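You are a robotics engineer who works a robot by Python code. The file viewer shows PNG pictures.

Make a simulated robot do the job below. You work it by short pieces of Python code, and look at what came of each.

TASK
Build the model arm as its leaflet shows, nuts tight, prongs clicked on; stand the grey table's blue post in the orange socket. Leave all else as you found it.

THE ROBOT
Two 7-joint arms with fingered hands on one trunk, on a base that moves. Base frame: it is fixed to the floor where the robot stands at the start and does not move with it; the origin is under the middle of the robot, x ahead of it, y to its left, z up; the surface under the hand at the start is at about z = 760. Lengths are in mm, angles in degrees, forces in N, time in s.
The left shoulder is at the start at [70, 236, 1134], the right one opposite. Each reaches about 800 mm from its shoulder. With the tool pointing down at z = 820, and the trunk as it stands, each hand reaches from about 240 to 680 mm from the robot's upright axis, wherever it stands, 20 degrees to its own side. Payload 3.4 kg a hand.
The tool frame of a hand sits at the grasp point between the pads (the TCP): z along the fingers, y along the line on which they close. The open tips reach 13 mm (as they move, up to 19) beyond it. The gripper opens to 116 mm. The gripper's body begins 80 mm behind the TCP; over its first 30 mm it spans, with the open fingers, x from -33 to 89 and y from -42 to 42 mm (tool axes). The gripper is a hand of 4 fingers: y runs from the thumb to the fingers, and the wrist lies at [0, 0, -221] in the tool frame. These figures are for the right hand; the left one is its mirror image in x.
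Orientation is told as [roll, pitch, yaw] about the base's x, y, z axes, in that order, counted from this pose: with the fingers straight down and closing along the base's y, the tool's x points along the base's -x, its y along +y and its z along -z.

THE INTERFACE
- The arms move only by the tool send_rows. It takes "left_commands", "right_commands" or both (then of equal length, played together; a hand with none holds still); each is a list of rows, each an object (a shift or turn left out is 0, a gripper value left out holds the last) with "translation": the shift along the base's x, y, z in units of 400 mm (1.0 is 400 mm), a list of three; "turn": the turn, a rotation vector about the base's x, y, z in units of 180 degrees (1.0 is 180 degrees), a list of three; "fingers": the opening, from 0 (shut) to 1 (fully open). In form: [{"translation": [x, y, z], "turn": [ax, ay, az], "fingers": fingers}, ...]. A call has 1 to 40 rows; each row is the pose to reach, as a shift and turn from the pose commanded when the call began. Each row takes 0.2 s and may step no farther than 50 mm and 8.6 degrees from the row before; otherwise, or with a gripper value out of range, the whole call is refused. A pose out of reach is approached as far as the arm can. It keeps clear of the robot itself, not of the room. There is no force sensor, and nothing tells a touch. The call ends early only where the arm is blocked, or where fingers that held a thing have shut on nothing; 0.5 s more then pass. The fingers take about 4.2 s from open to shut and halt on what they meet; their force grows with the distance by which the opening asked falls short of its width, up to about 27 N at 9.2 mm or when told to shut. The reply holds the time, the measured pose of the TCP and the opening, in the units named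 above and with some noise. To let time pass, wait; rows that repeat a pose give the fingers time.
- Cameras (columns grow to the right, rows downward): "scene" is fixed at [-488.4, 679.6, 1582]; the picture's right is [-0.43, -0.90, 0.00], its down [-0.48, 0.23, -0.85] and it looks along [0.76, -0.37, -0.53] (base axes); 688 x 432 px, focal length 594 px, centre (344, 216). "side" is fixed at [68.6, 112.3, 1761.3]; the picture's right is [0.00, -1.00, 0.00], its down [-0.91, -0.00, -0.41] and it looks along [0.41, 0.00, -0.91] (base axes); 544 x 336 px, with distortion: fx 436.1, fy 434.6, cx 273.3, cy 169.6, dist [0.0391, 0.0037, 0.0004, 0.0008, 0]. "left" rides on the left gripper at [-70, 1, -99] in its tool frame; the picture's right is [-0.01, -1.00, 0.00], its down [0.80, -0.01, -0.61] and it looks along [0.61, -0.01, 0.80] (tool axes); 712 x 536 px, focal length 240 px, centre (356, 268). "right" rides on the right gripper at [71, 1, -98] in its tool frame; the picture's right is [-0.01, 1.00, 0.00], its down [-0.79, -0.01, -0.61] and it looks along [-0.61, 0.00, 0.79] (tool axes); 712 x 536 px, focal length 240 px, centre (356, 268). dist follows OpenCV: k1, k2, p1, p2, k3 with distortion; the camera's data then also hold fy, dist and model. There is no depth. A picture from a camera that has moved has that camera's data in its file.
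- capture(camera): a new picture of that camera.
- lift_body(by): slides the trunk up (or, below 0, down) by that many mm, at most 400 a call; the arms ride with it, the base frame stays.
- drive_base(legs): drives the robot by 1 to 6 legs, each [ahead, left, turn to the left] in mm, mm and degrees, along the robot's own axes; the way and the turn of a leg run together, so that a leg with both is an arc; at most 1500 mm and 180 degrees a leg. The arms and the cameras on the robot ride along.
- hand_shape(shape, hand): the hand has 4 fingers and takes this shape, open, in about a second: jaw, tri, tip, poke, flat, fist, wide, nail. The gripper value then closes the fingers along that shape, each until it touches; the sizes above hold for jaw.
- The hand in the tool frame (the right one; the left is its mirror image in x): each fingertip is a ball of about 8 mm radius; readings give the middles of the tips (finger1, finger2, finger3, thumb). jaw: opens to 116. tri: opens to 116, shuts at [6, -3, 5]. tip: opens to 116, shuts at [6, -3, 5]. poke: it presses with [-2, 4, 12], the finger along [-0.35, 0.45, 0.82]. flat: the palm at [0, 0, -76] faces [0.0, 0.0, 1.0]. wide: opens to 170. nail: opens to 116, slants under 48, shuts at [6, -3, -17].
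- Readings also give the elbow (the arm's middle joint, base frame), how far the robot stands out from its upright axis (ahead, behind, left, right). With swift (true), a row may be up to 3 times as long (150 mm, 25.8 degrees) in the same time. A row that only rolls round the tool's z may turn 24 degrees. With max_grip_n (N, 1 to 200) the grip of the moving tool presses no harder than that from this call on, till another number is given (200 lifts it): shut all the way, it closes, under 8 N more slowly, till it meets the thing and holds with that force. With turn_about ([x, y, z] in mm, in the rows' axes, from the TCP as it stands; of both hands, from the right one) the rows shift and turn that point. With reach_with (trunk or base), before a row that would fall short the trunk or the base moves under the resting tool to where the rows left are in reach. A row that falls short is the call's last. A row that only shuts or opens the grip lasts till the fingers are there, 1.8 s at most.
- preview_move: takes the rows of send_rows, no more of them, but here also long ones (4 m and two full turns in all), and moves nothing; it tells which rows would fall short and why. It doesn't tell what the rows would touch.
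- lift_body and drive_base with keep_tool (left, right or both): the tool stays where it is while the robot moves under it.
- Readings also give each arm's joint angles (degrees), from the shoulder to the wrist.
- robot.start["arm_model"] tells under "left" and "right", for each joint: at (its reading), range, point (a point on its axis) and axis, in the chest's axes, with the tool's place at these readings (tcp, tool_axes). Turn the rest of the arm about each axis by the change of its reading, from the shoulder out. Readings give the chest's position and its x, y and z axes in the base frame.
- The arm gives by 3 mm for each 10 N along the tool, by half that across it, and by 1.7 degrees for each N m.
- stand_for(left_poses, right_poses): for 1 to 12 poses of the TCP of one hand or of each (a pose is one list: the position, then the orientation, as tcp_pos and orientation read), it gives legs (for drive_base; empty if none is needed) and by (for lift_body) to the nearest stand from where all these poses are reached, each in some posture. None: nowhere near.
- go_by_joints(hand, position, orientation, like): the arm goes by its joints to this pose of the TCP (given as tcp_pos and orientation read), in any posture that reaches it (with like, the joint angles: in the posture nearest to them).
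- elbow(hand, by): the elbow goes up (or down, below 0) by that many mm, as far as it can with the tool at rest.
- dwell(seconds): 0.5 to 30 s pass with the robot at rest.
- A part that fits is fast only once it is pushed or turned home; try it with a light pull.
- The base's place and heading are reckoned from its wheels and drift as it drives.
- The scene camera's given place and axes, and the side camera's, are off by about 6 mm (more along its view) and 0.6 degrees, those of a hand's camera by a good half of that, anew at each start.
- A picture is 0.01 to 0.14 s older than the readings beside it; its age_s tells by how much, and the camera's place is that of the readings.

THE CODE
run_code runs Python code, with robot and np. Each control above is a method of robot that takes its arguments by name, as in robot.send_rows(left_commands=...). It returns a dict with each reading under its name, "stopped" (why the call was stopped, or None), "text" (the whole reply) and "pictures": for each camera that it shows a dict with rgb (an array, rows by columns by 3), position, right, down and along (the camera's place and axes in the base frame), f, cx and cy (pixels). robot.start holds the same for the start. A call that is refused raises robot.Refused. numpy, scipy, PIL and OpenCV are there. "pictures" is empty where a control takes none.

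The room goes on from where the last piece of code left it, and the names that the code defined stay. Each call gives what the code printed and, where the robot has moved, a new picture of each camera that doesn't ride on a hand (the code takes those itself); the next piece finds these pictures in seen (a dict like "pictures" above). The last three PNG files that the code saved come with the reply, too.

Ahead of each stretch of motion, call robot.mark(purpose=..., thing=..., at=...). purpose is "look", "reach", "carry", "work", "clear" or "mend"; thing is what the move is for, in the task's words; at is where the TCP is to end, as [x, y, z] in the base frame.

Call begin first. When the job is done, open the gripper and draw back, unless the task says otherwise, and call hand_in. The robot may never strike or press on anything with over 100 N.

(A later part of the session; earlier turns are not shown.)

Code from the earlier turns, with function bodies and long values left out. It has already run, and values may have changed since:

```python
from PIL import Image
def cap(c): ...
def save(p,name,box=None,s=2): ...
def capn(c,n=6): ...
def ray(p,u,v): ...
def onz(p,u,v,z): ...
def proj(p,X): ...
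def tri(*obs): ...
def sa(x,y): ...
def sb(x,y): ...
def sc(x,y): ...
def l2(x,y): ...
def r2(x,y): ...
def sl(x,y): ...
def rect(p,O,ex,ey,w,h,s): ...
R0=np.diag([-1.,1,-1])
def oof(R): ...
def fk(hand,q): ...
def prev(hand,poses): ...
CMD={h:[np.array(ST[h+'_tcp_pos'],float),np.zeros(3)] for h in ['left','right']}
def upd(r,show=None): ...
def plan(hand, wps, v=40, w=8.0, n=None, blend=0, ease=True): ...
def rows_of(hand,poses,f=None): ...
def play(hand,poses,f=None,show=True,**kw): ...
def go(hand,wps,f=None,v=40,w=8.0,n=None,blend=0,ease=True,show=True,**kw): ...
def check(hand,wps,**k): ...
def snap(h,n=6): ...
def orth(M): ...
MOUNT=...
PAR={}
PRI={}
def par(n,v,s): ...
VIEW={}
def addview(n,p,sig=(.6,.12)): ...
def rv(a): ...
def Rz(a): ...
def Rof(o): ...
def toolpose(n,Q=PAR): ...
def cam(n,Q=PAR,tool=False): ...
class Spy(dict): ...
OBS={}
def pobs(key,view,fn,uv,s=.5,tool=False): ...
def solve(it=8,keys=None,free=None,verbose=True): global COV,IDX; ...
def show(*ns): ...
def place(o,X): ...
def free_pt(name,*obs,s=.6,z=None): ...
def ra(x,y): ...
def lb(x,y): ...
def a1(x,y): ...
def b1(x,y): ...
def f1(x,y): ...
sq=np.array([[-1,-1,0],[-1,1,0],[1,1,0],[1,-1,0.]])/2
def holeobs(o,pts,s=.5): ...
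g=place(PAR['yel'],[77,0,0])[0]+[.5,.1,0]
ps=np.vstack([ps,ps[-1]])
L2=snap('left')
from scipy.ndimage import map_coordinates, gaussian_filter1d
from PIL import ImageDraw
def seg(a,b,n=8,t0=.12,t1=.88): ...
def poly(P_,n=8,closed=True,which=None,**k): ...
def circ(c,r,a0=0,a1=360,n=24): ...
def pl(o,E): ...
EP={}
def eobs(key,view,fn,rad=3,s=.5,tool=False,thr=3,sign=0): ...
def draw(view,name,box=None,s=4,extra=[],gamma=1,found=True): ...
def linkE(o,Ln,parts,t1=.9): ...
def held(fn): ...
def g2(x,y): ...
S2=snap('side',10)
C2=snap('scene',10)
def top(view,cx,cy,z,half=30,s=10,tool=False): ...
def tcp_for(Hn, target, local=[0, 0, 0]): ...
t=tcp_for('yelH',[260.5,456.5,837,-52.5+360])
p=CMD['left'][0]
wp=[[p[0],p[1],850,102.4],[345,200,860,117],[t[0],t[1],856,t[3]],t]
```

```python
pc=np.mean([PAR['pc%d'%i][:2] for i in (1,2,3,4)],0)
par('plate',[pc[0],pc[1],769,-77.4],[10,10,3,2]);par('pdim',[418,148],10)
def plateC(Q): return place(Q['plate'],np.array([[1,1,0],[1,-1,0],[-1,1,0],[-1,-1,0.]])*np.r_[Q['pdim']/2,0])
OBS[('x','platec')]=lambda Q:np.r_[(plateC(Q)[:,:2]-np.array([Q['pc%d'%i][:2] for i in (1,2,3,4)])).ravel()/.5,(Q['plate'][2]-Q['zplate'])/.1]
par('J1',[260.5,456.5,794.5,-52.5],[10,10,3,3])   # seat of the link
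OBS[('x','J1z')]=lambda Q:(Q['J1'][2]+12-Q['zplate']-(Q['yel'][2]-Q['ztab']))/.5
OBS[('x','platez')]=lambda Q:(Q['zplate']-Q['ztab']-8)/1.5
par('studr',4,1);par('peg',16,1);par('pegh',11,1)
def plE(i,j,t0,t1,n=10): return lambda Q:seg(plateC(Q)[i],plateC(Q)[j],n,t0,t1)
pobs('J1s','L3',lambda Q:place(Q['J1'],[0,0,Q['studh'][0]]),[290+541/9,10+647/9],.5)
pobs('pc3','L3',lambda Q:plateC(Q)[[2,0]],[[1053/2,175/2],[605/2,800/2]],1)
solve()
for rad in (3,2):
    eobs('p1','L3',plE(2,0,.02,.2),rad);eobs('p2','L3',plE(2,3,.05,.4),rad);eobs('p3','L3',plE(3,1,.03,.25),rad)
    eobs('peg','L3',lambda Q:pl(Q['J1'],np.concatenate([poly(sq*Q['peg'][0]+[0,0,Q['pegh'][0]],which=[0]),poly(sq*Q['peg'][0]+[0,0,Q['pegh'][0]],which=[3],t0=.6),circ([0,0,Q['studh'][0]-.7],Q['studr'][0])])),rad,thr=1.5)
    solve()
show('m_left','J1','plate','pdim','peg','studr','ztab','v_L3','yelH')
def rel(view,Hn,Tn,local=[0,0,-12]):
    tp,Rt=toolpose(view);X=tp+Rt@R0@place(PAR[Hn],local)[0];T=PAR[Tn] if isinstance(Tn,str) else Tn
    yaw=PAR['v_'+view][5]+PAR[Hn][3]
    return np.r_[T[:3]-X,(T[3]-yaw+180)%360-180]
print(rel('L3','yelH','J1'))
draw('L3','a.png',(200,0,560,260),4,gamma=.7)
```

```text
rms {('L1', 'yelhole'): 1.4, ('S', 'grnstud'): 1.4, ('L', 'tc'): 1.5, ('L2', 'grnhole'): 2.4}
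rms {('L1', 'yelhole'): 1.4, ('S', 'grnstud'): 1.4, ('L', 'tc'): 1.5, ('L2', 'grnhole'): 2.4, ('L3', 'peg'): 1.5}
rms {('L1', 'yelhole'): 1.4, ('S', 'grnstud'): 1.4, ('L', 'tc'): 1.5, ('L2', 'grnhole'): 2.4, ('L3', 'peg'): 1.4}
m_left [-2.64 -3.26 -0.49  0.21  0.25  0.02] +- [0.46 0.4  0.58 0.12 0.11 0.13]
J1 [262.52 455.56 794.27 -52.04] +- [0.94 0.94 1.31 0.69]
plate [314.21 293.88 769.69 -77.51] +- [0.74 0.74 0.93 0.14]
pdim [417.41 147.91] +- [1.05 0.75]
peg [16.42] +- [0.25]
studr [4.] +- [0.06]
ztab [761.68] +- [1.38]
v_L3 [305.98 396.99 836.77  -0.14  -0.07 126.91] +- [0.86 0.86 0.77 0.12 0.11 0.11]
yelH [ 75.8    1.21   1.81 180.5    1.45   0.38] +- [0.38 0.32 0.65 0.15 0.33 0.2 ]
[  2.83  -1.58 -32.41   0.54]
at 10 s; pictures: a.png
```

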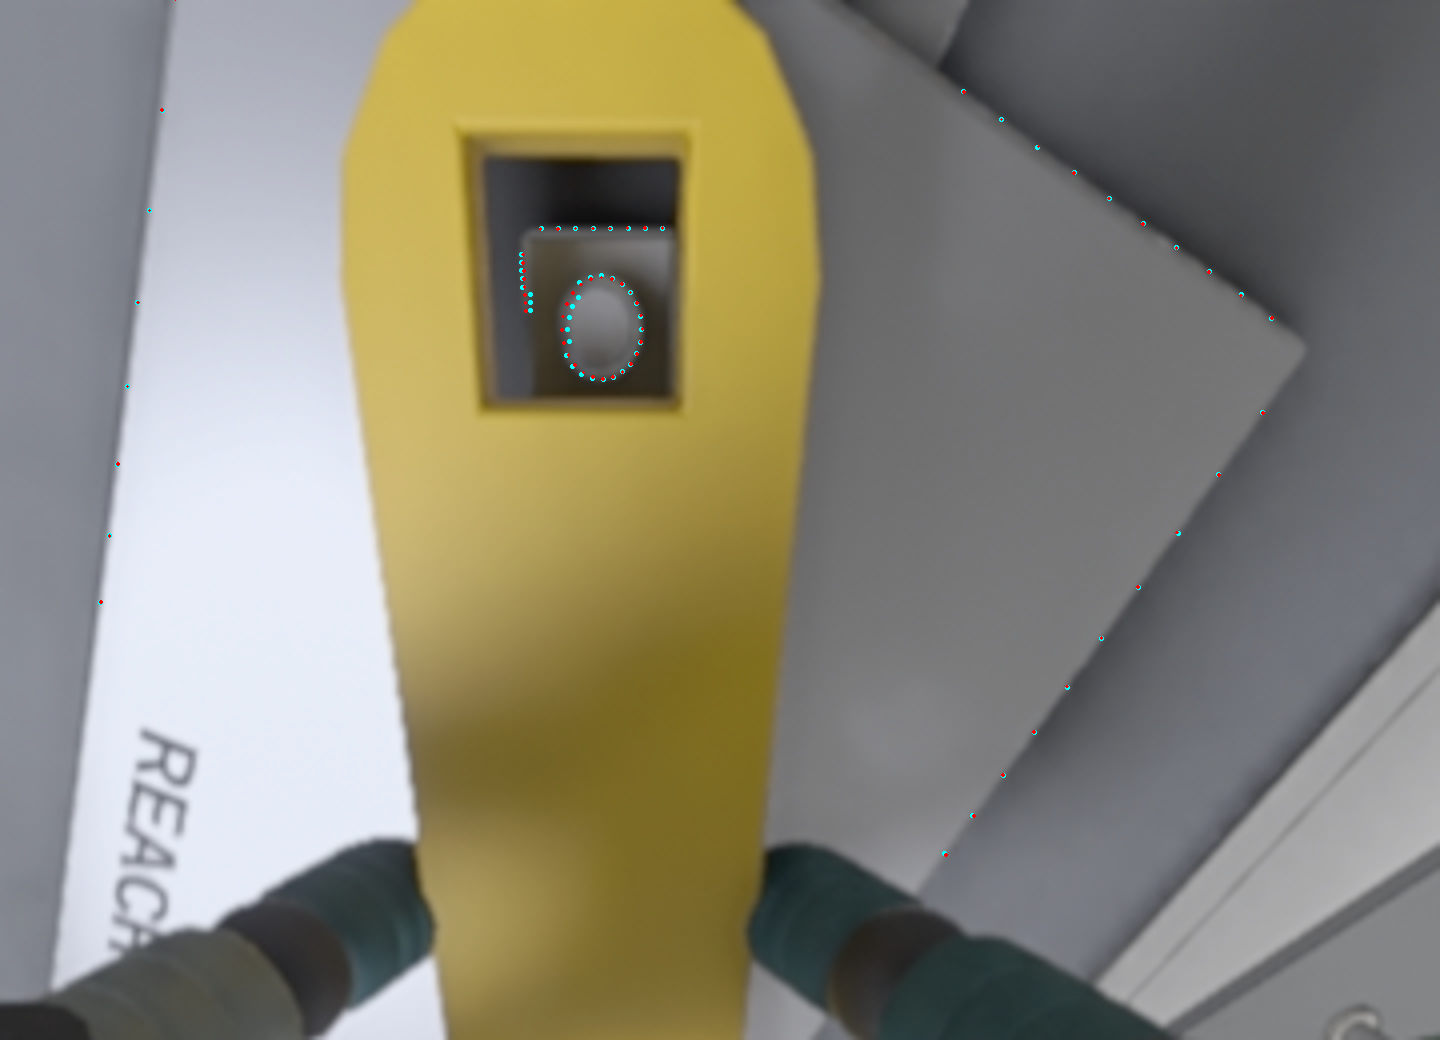

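```python
def corr(hand,Hn,d,dz,local=[0,0,0]):
    p,o=CMD[hand];h=place(PAR[Hn],local)[0]
    q=p+np.r_[d[:2],dz]+Rz(o[2])@h-Rz(o[2]+d[3])@h
    return np.r_[q,o[0],o[1],o[2]+d[3]]
d=rel('L3','yelH','J1');d[3]=.3
t=corr('left','yelH',d,-18.5)
go('left',[t+[0,0,10,0,0,0],t],v=8)
L4=snap('left');addview('L4',L4,(1,.12))
def stud_ed(J,a0=0,a1=360): return lambda Q:pl(Q[J],circ([0,0,Q['studh'][0]-.7],Q['studr'][0],a0,a1))
for rad in (5,3,2):
    eobs('p1','L4',plE(2,0,.02,.2),rad);eobs('p2','L4',plE(2,3,.05,.35),rad);eobs('p3','L4',plE(3,1,.05,.22),rad)
    eobs('stud','L4',stud_ed('J1'),min(rad,3),thr=1.5)
    solve(keys=[k for k in OBS if k[0]=='L4'],free=['v_L4'])
print(rel('L4','yelH','J1'),PAR['v_L4'])
draw('L4','a.png',(290,10,410,130),9,gamma=.7,extra=[(pl(PAR['J1'],poly(sq*16+[0,0,11])),False)])
```

```text
t 12.0 left pos [308.8, 395.7, 816.3] ori [-0.1, 0.0, 127.3] err [-1.44  0.36 -0.37] w 35.6
   tips [[-19.6, 24.8, 4.4], [18.9, 23.6, 3.6], [18.6, -23.5, 4.1], [-19.6, -23.1, 4.8]] q [75.8, 102.1, -96.6, 129.4, -101.2, 72.3, 66.3] elb [38.2, 508.4, 1137.5] chest [1.8, 1.2, 1132.9]
rms {('L4', 'stud'): 3.1}
rms {('L4', 'stud'): 3.3}
rms {('L4', 'stud'): 2.9}
[  0.01   0.69 -13.13   0.05] [309.34 395.11 817.31  -0.02  -0.21 127.4 ]
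at 12 s; pictures: scene, side, a.png
```

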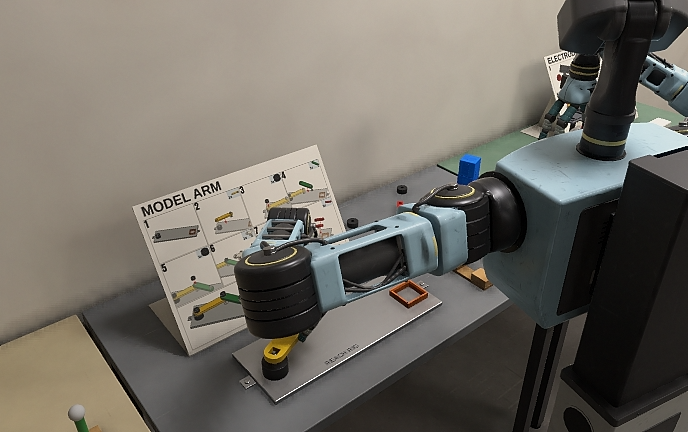

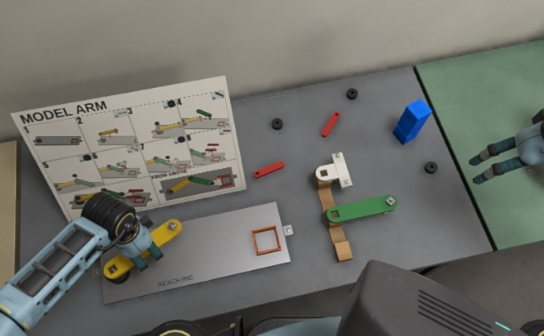

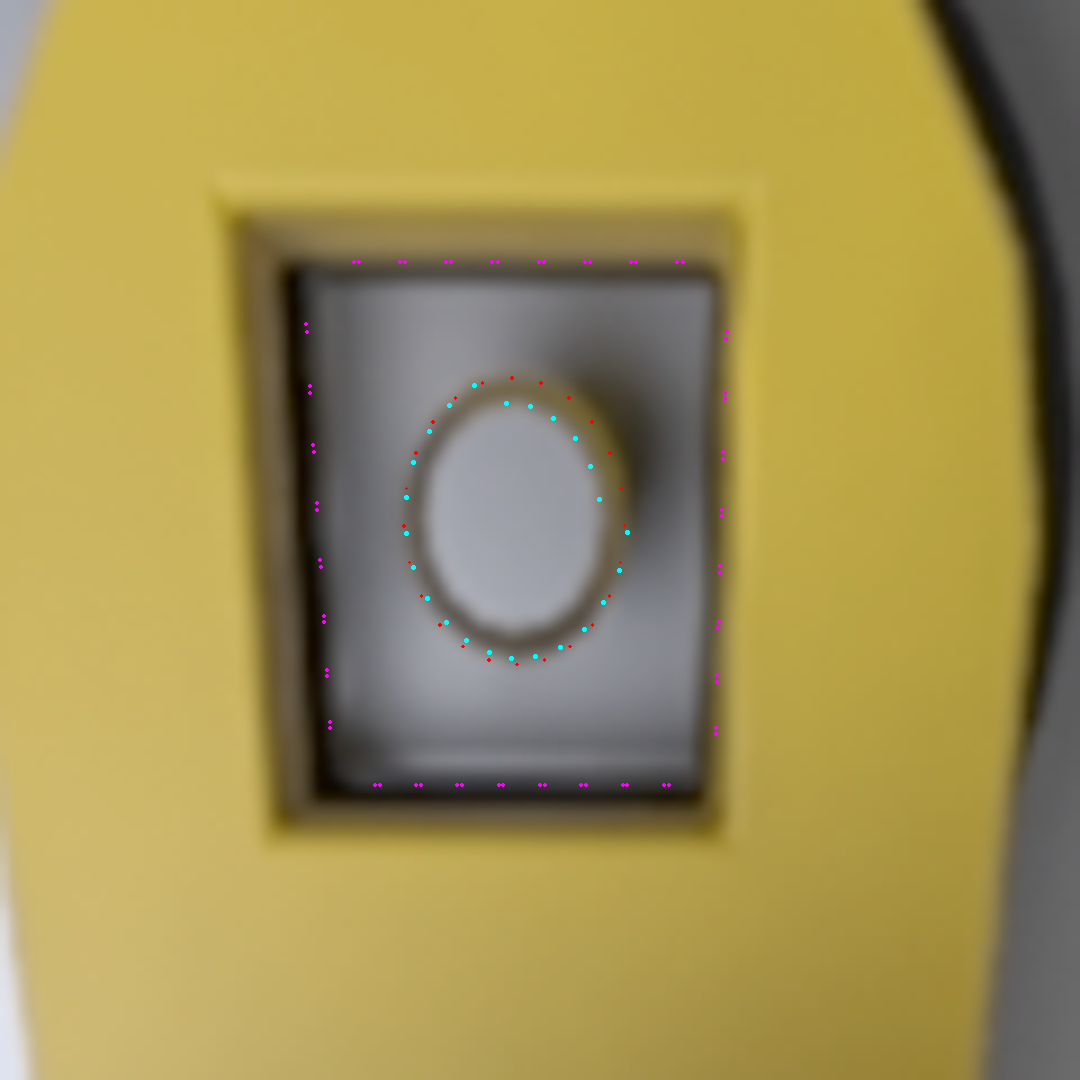

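```python
t=corr('left','yelH',np.array([0,.7,0,0]),0)
ps=np.array([t+[0,0,z,0,0,0] for z in(-.5,-2,-4,-7,-10,-12.5,-13.6)])
play('left',ps)
L5=snap('left');addview('L5',L5,(1,.12))
for rad in (5,3,2):
    eobs('p1','L5',plE(2,0,.02,.2),rad);eobs('p2','L5',plE(2,3,.05,.33),rad);eobs('p3','L5',plE(3,1,.05,.22),rad)
    solve(keys=[k for k in OBS if k[0]=='L5'],free=['v_L5'])
print(rel('L5','yelH','J1'),PAR['v_L5'])
draw('L5','a.png',None,2,gamma=.8)
C3=snap('scene');save(C3,'b.png',(230,290,370,400),8)
```

```text
t 13.5 left pos [309.9, 396.1, 805.9] ori [-0.3, 0.0, 127.4] err [-0.34  0.06  2.83] w 35.6
   tips [[-19.6, 24.8, 4.4], [18.9, 23.6, 3.6], [18.6, -23.5, 4.1], [-19.6, -23.1, 4.8]] q [74.6, 101.3, -97.6, 128.2, -102.2, 70.3, 66.2] elb [42.8, 511.3, 1136.4] chest [0.4, -1.0, 1131.8]
rms {}
rms {}
rms {}
[-0.04 -0.86 -2.25  0.05] [309.35 396.66 806.62  -0.22  -0.07 127.4 ]
at 14 s; pictures: scene, side, a.png, b.png
```

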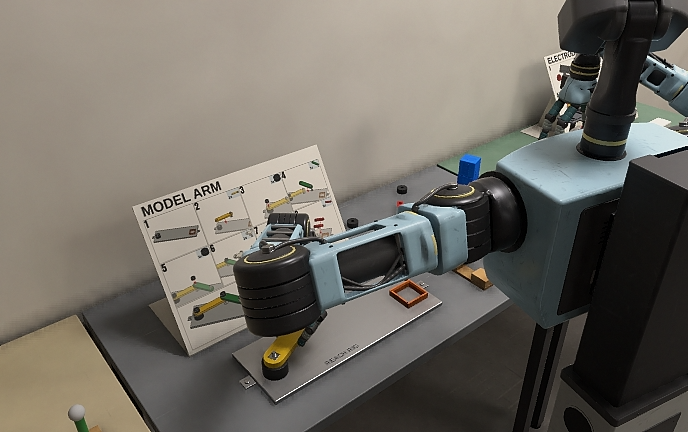

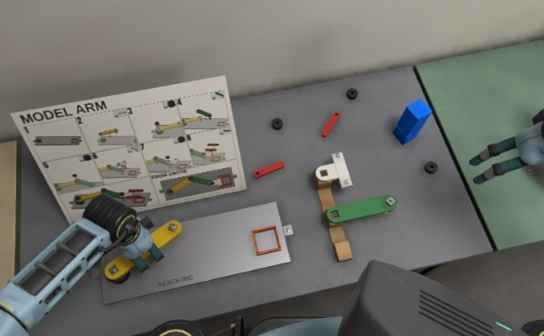

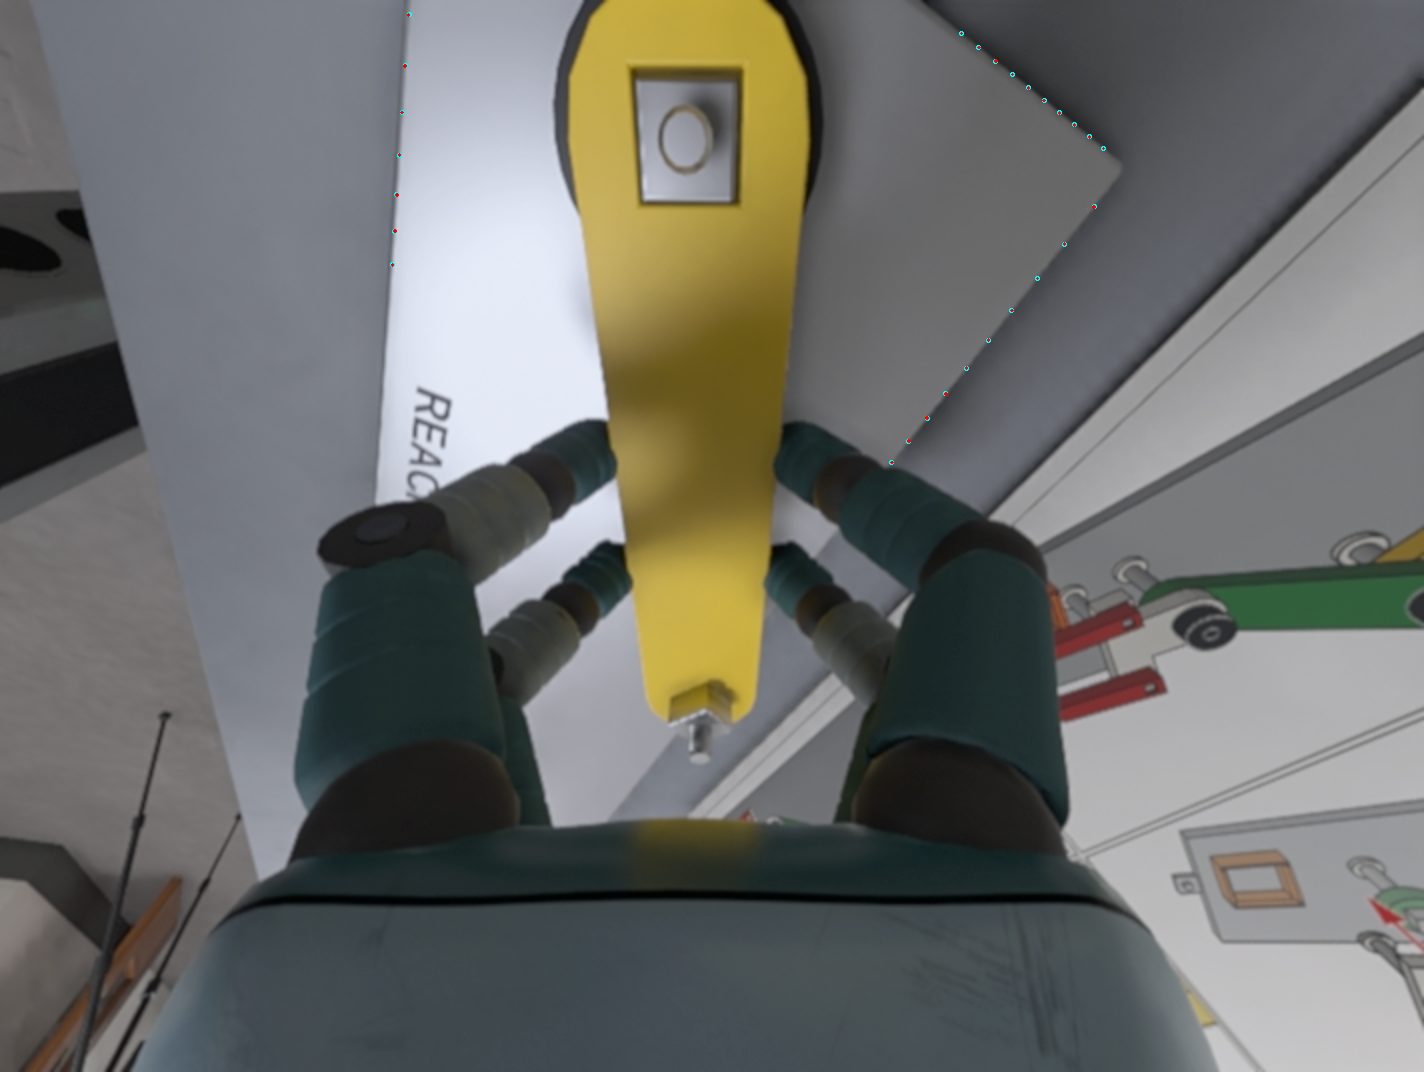

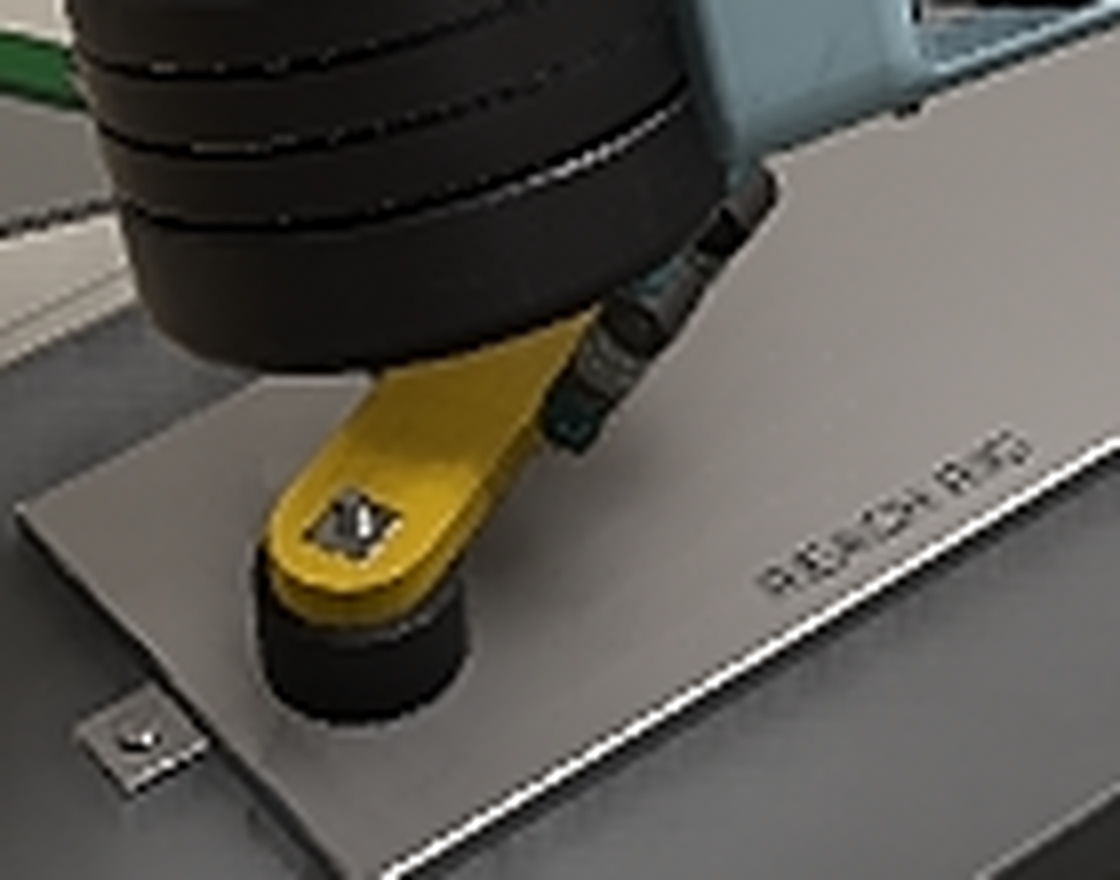

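```python
for z in (800,850,900,950): print(onz(cam('C'),77,412,z))
p,o=CMD['left']
robot.mark(purpose='clear',thing='yellow link',at=[p[0],p[1],900])
ps=np.vstack([np.r_[p,o],plan('left',[[p[0],p[1],900,o[2]]],v=30)])
play('left',ps,62)
L6=snap('left');addview('L6',L6,(1,.12))
par('yelP',PAR['J1']+[0,0,12,0],[3,3,3,3]);par('yelP',np.r_[PAR['yelP'],0,0],[3,3,3,3,.3,.7])
for rad in (5,3,2):
    eobs('p1','L6',plE(2,0,.02,.2),rad);eobs('p2','L6',plE(2,3,.05,.4),rad);eobs('p3','L6',plE(3,1,.03,.25),rad)
    solve(keys=[k for k in OBS if k[0]=='L6'],free=['v_L6'])
for rad in (3,2):
    eobs('y','L6',linkE('yelP','Ly','hlr'),rad)
    solve(keys=[k for k in OBS if k[0]=='L6'],free=['v_L6','yelP'])
show('v_L6','yelP');print(PAR['J1'])
draw('L6','a.png',(200,20,560,330),4,gamma=.8)
```

```text
[296.65 787.36 800.  ]
[246.66 780.48 850.  ]
[196.67 773.6  900.  ]
[146.69 766.71 950.  ]
t 16.0 left pos [308.2, 397.7, 899.6] ori [-0.3, 0.0, 127.4] err [-2.04  1.66 -0.4 ] w 61.7
   tips [[-19.6, 39.3, 3.7], [19.1, 39.4, 5.3], [19.2, -38.5, 3.3], [-18.9, -39.2, 4.9]] q [86.0, 106.3, -89.1, 132.8, -91.4, 87.0, 63.9] elb [21.7, 507.5, 1138.9] chest [1.1, 0.9, 1134.5]
rms {}
rms {}
rms {}
rms {}
rms {}
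v_L6 [307.73 396.66 899.88  -0.14   0.   127.44] +- [0.33 0.3  0.31 0.11 0.11 0.1 ]
yelP [262.36 456.32 805.98 -51.87   0.02  -0.4 ] +- [0.16 0.19 0.8  0.13 0.3  0.54]
[262.52 455.56 794.27 -52.04]
at 16 s; pictures: scene, side, a.png
```

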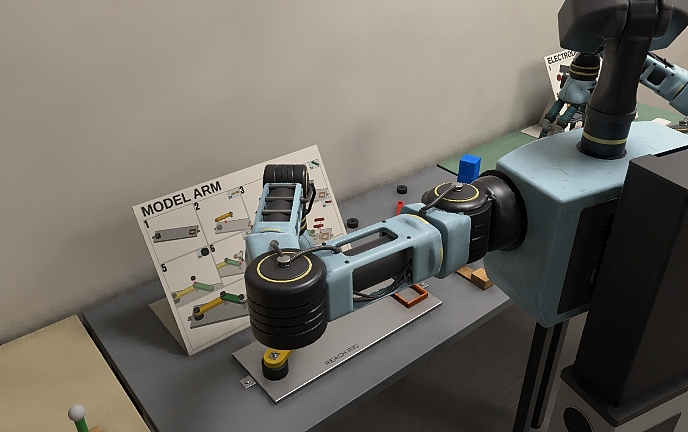

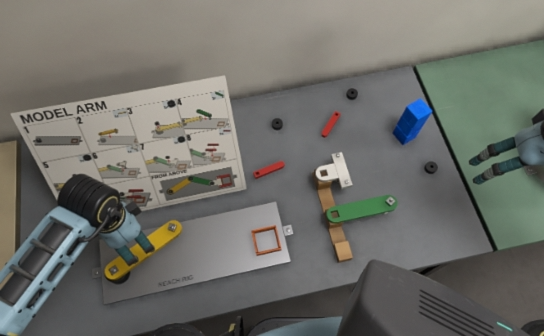

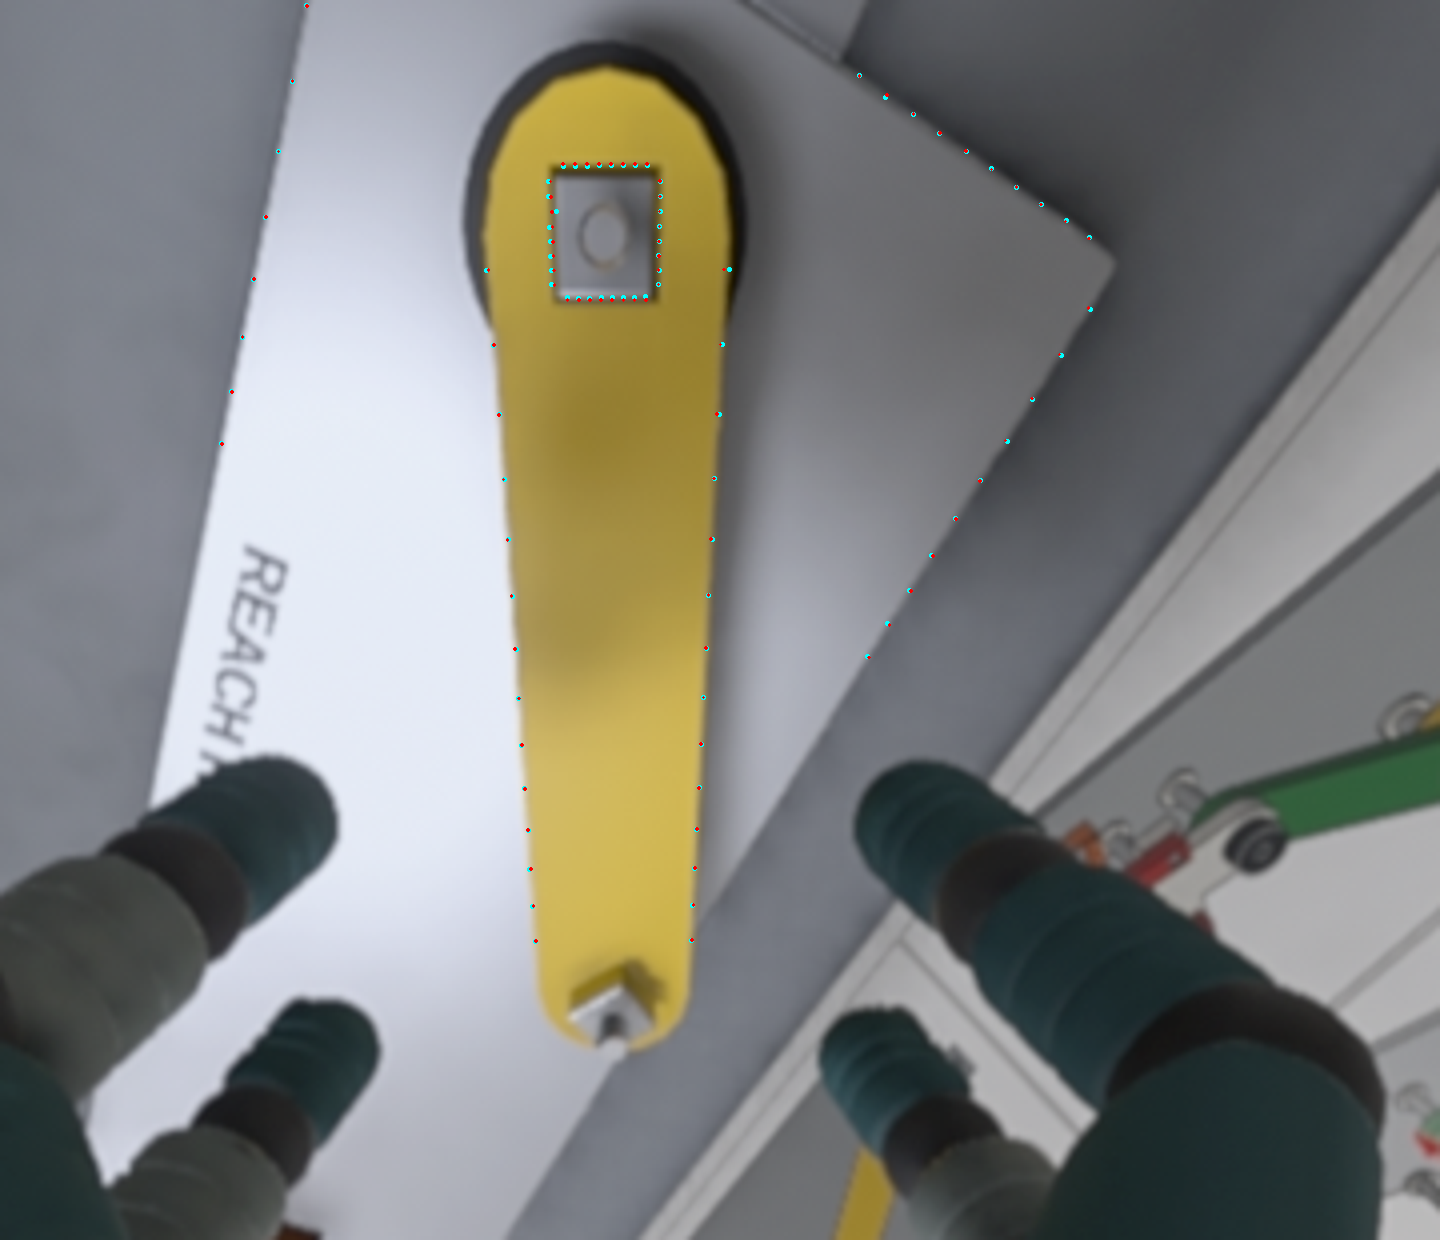

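```python
S3=snap('side',10);C3=snap('scene',10);addview('S3',S3);addview('C3',C3)
save(S3,'a.png',(240,70,460,200),7)
robot.mark(purpose='reach',thing='first nut',at=[743,-101,775])
r=robot.drive_base(legs=[[61,109,35]]);upd(r);print(r['text'])
```

```text
t: 18.5
left_tcp_pos: [50.6, 619.6, 899.4]
left_orientation: [-0.1, 0.0, 162.0]
left_grip_width: 61.7
left_shape: jaw
left_fingertips: [[-19.6, 39.3, 3.7], [19.1, 39.4, 5.3], [19.2, -38.5, 3.3], [-18.9, -39.2, 4.9]]
left_joint angles: [86.0, 106.2, -89.1, 132.7, -91.3, 87.0, 63.9]
left_elbow: [-246.2, 545.4, 1136.8]
right_tcp_pos: [538.6, 76.0, 1025.3]
right_orientation: [0.0, 0.0, 34.7]
right_grip_width: 116.1
right_shape: jaw
right_fingertips: [[18.5, 65.8, 5.2], [-18.5, 66.3, 5.2], [-18.8, -66.4, 5.0], [19.4, -65.5, 4.7]]
right_joint angles: [70.1, 71.8, -46.4, 115.1, 95.1, -114.9, -47.9]
right_elbow: [446.0, -185.9, 1118.5]
trunk travel left (down, up): [-641.0, 299.0]
robot x, y, heading: [25.4, 114.3, 34.7]
stands out: [451.0, 263.0, 569.0, 561.0]
chest position: [26.1, 118.3, 1134.3]
chest axes: [[0.8223, 0.5691, -0.0018], [-0.5691, 0.8223, -0.0006], [0.0012, 0.0016, 1.0]]
at 18 s; pictures: scene, side, a.png
```

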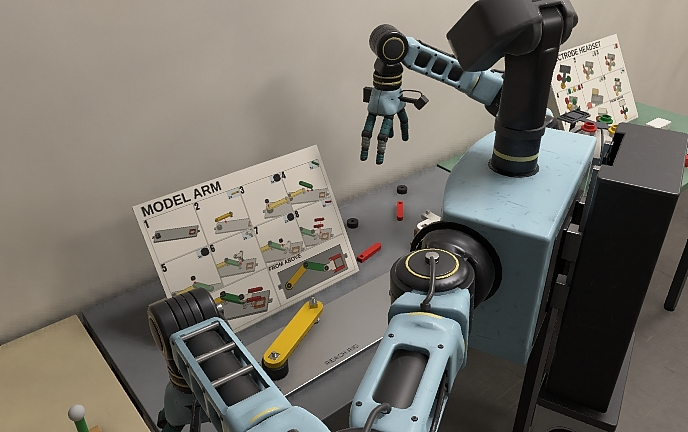

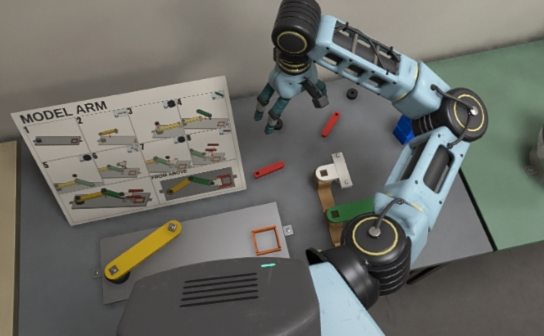

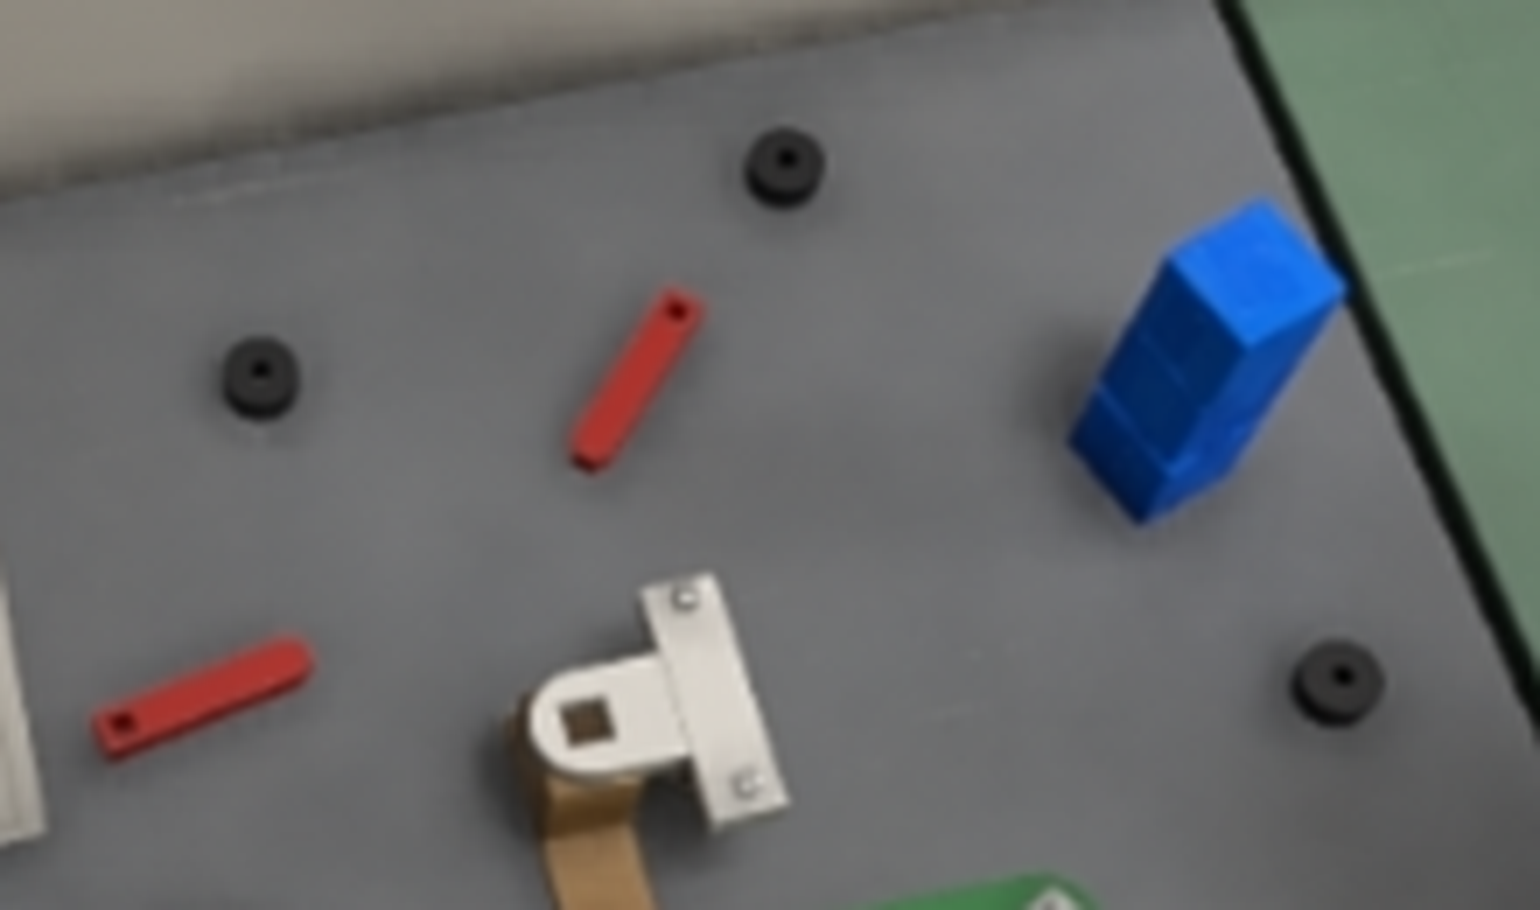

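```python
CMD['right']=[np.array([538.9,76.2,1025.2]),np.array([0,0,34.7])]
CMD['left']=[np.array([51.5,620,899.6]),np.array([0,0,162.0])]
par('e2',np.zeros(6),[8,8,1.5,.15,.15,1.5])
def view(n,h='right',sig=(.9,.12),k=6):
    p=snap(h,k)
    if h in MOUNT:p['epoch']=EPOCH
    addview(n,p,sig);return p
EPOCH='e2'
R1=view('R1');L7=view('L7','left');S4=view('S4','side');C4=view('C4','scene')
save(R1,'a.png',None,2);save(L7,'b.png',None,2);save(C4,'c.png',(330,10,480,280),5)
```

```text
at 18 s; pictures: a.png, b.png, c.png
```

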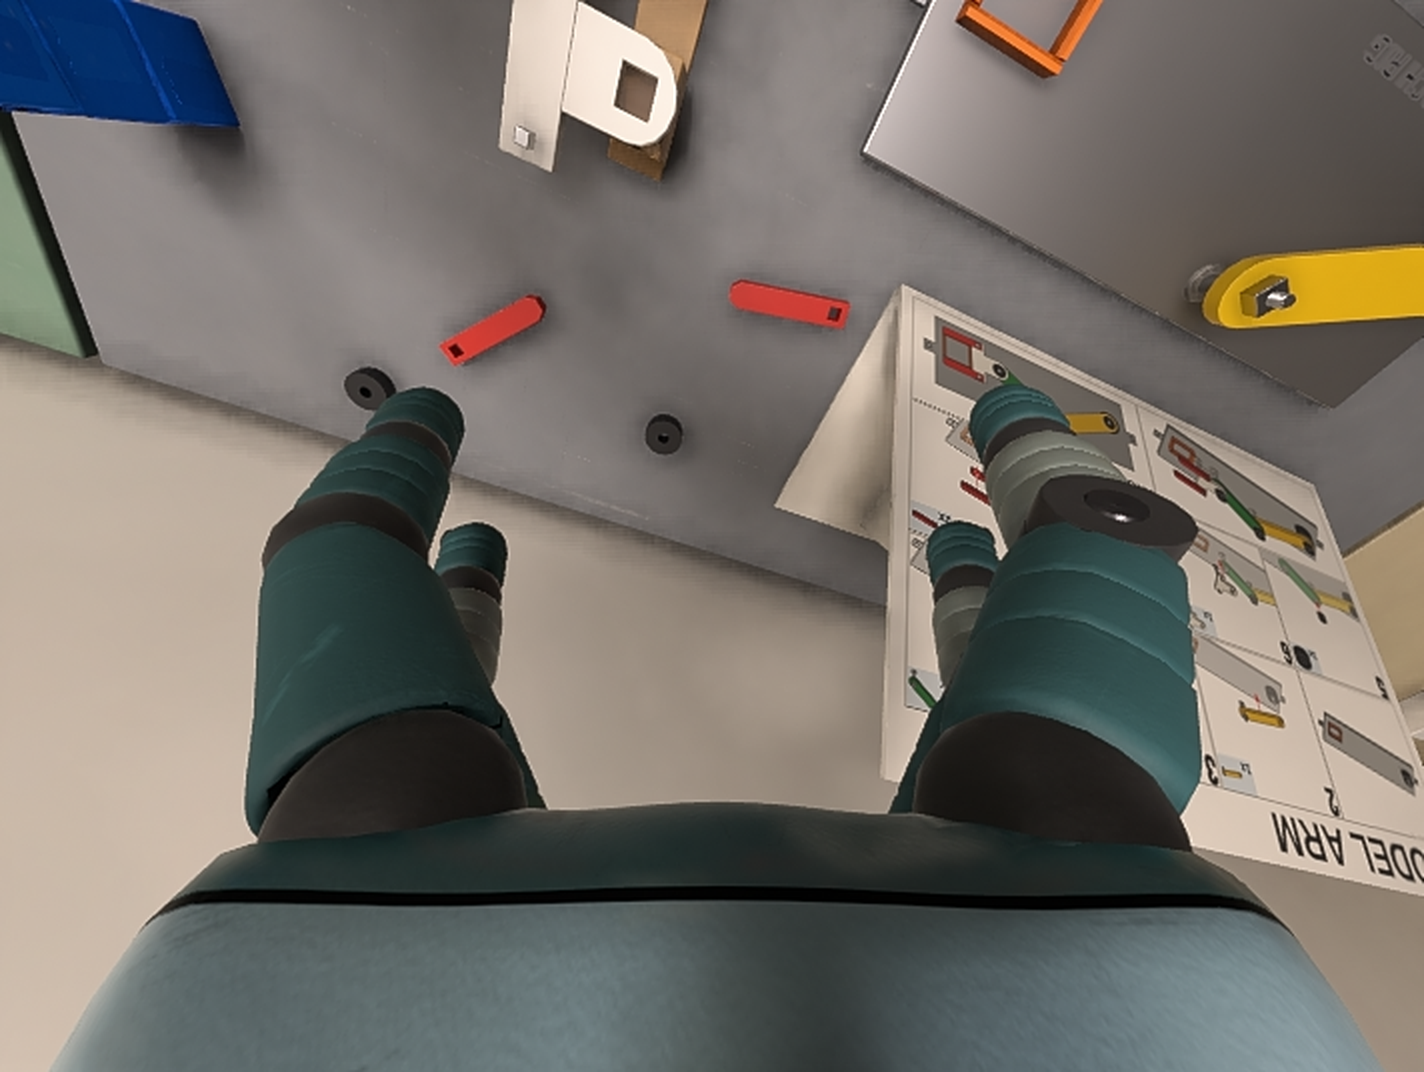

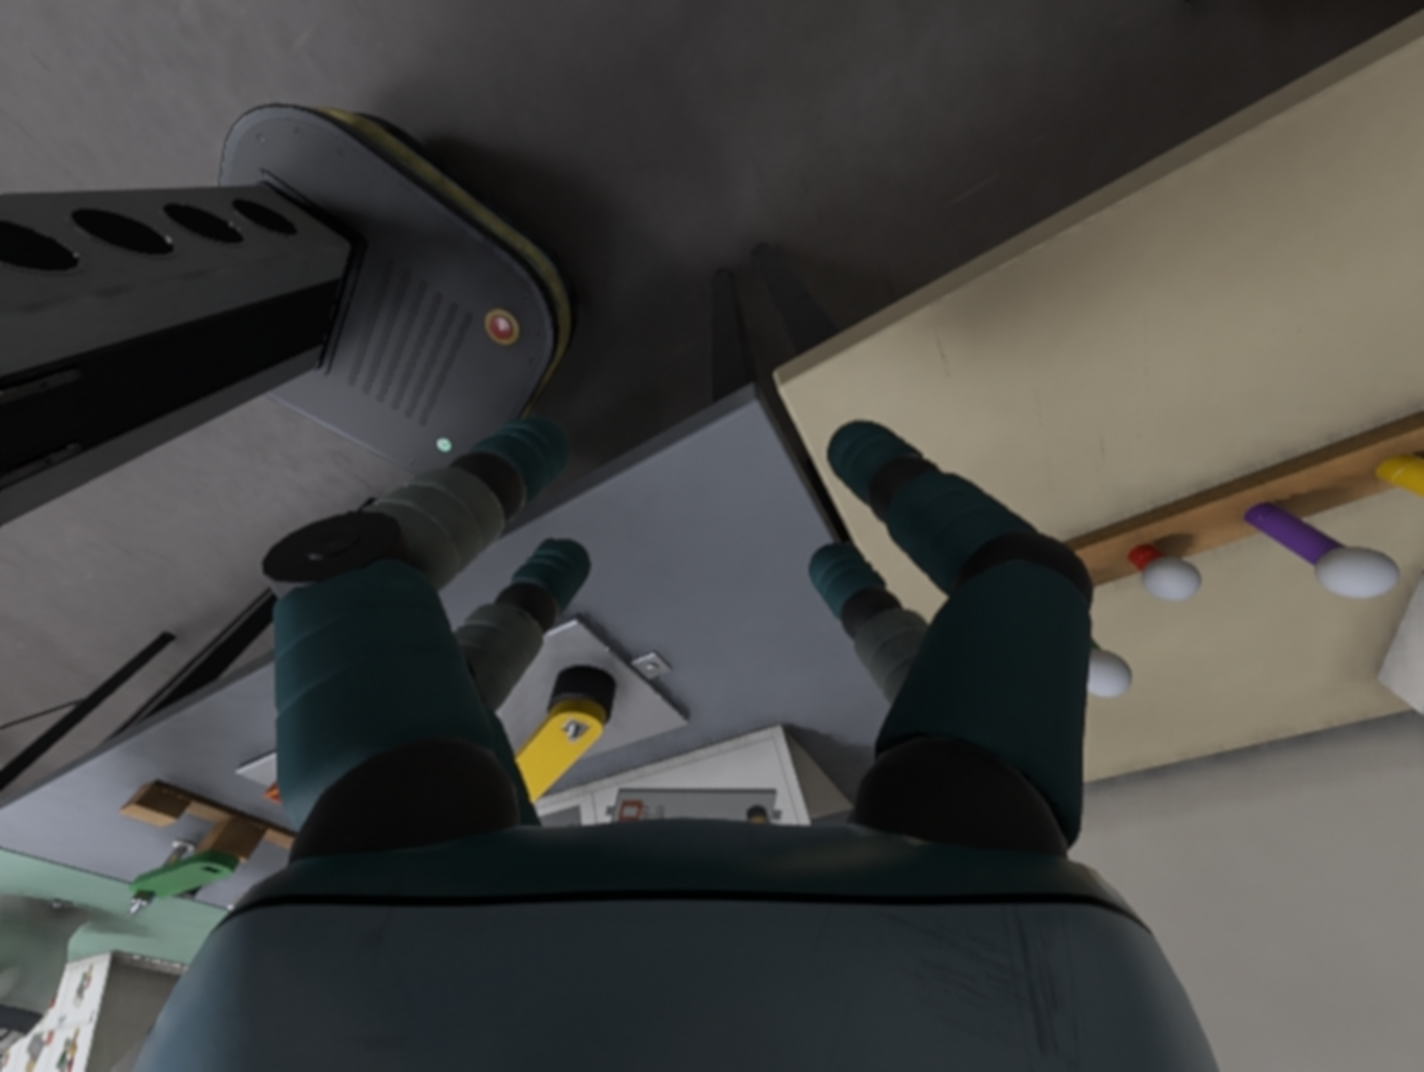

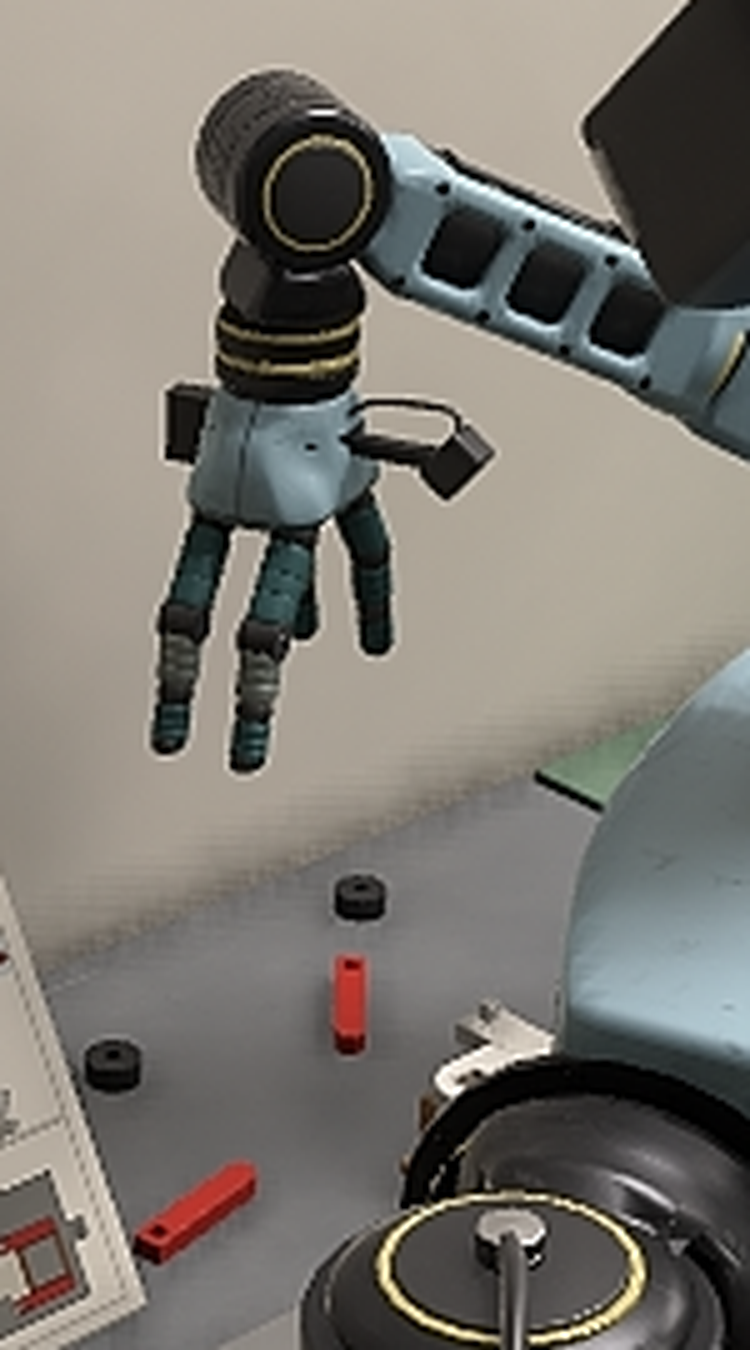

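```python
save(R1,'a.png',(160,120,440,250),6);save(R1,'b.png',(230,0,370,100),9);save(R1,'c.png',(420,0,712,220),5)
for u,v in [(103,362),(340,437),(470,478),(880,606)]: print(onz(cam('R1'),u/2,v/2,761))
for u,v in [(0,205),(600,95),(1100,0)]: print(onz(cam('S3'),240+u/7,70+v/7,761))
```

```text
[ 834.85 -275.4   761.  ]
[ 801.72 -117.99  761.  ]
[780.4  -17.39 761.  ]
[691.73 392.98 761.  ]
[730.05 201.99 761.  ]
[780.49 -32.73 761.  ]
[ 824.68 -233.57  761.  ]
at 18 s; pictures: a.png, b.png, c.png
```

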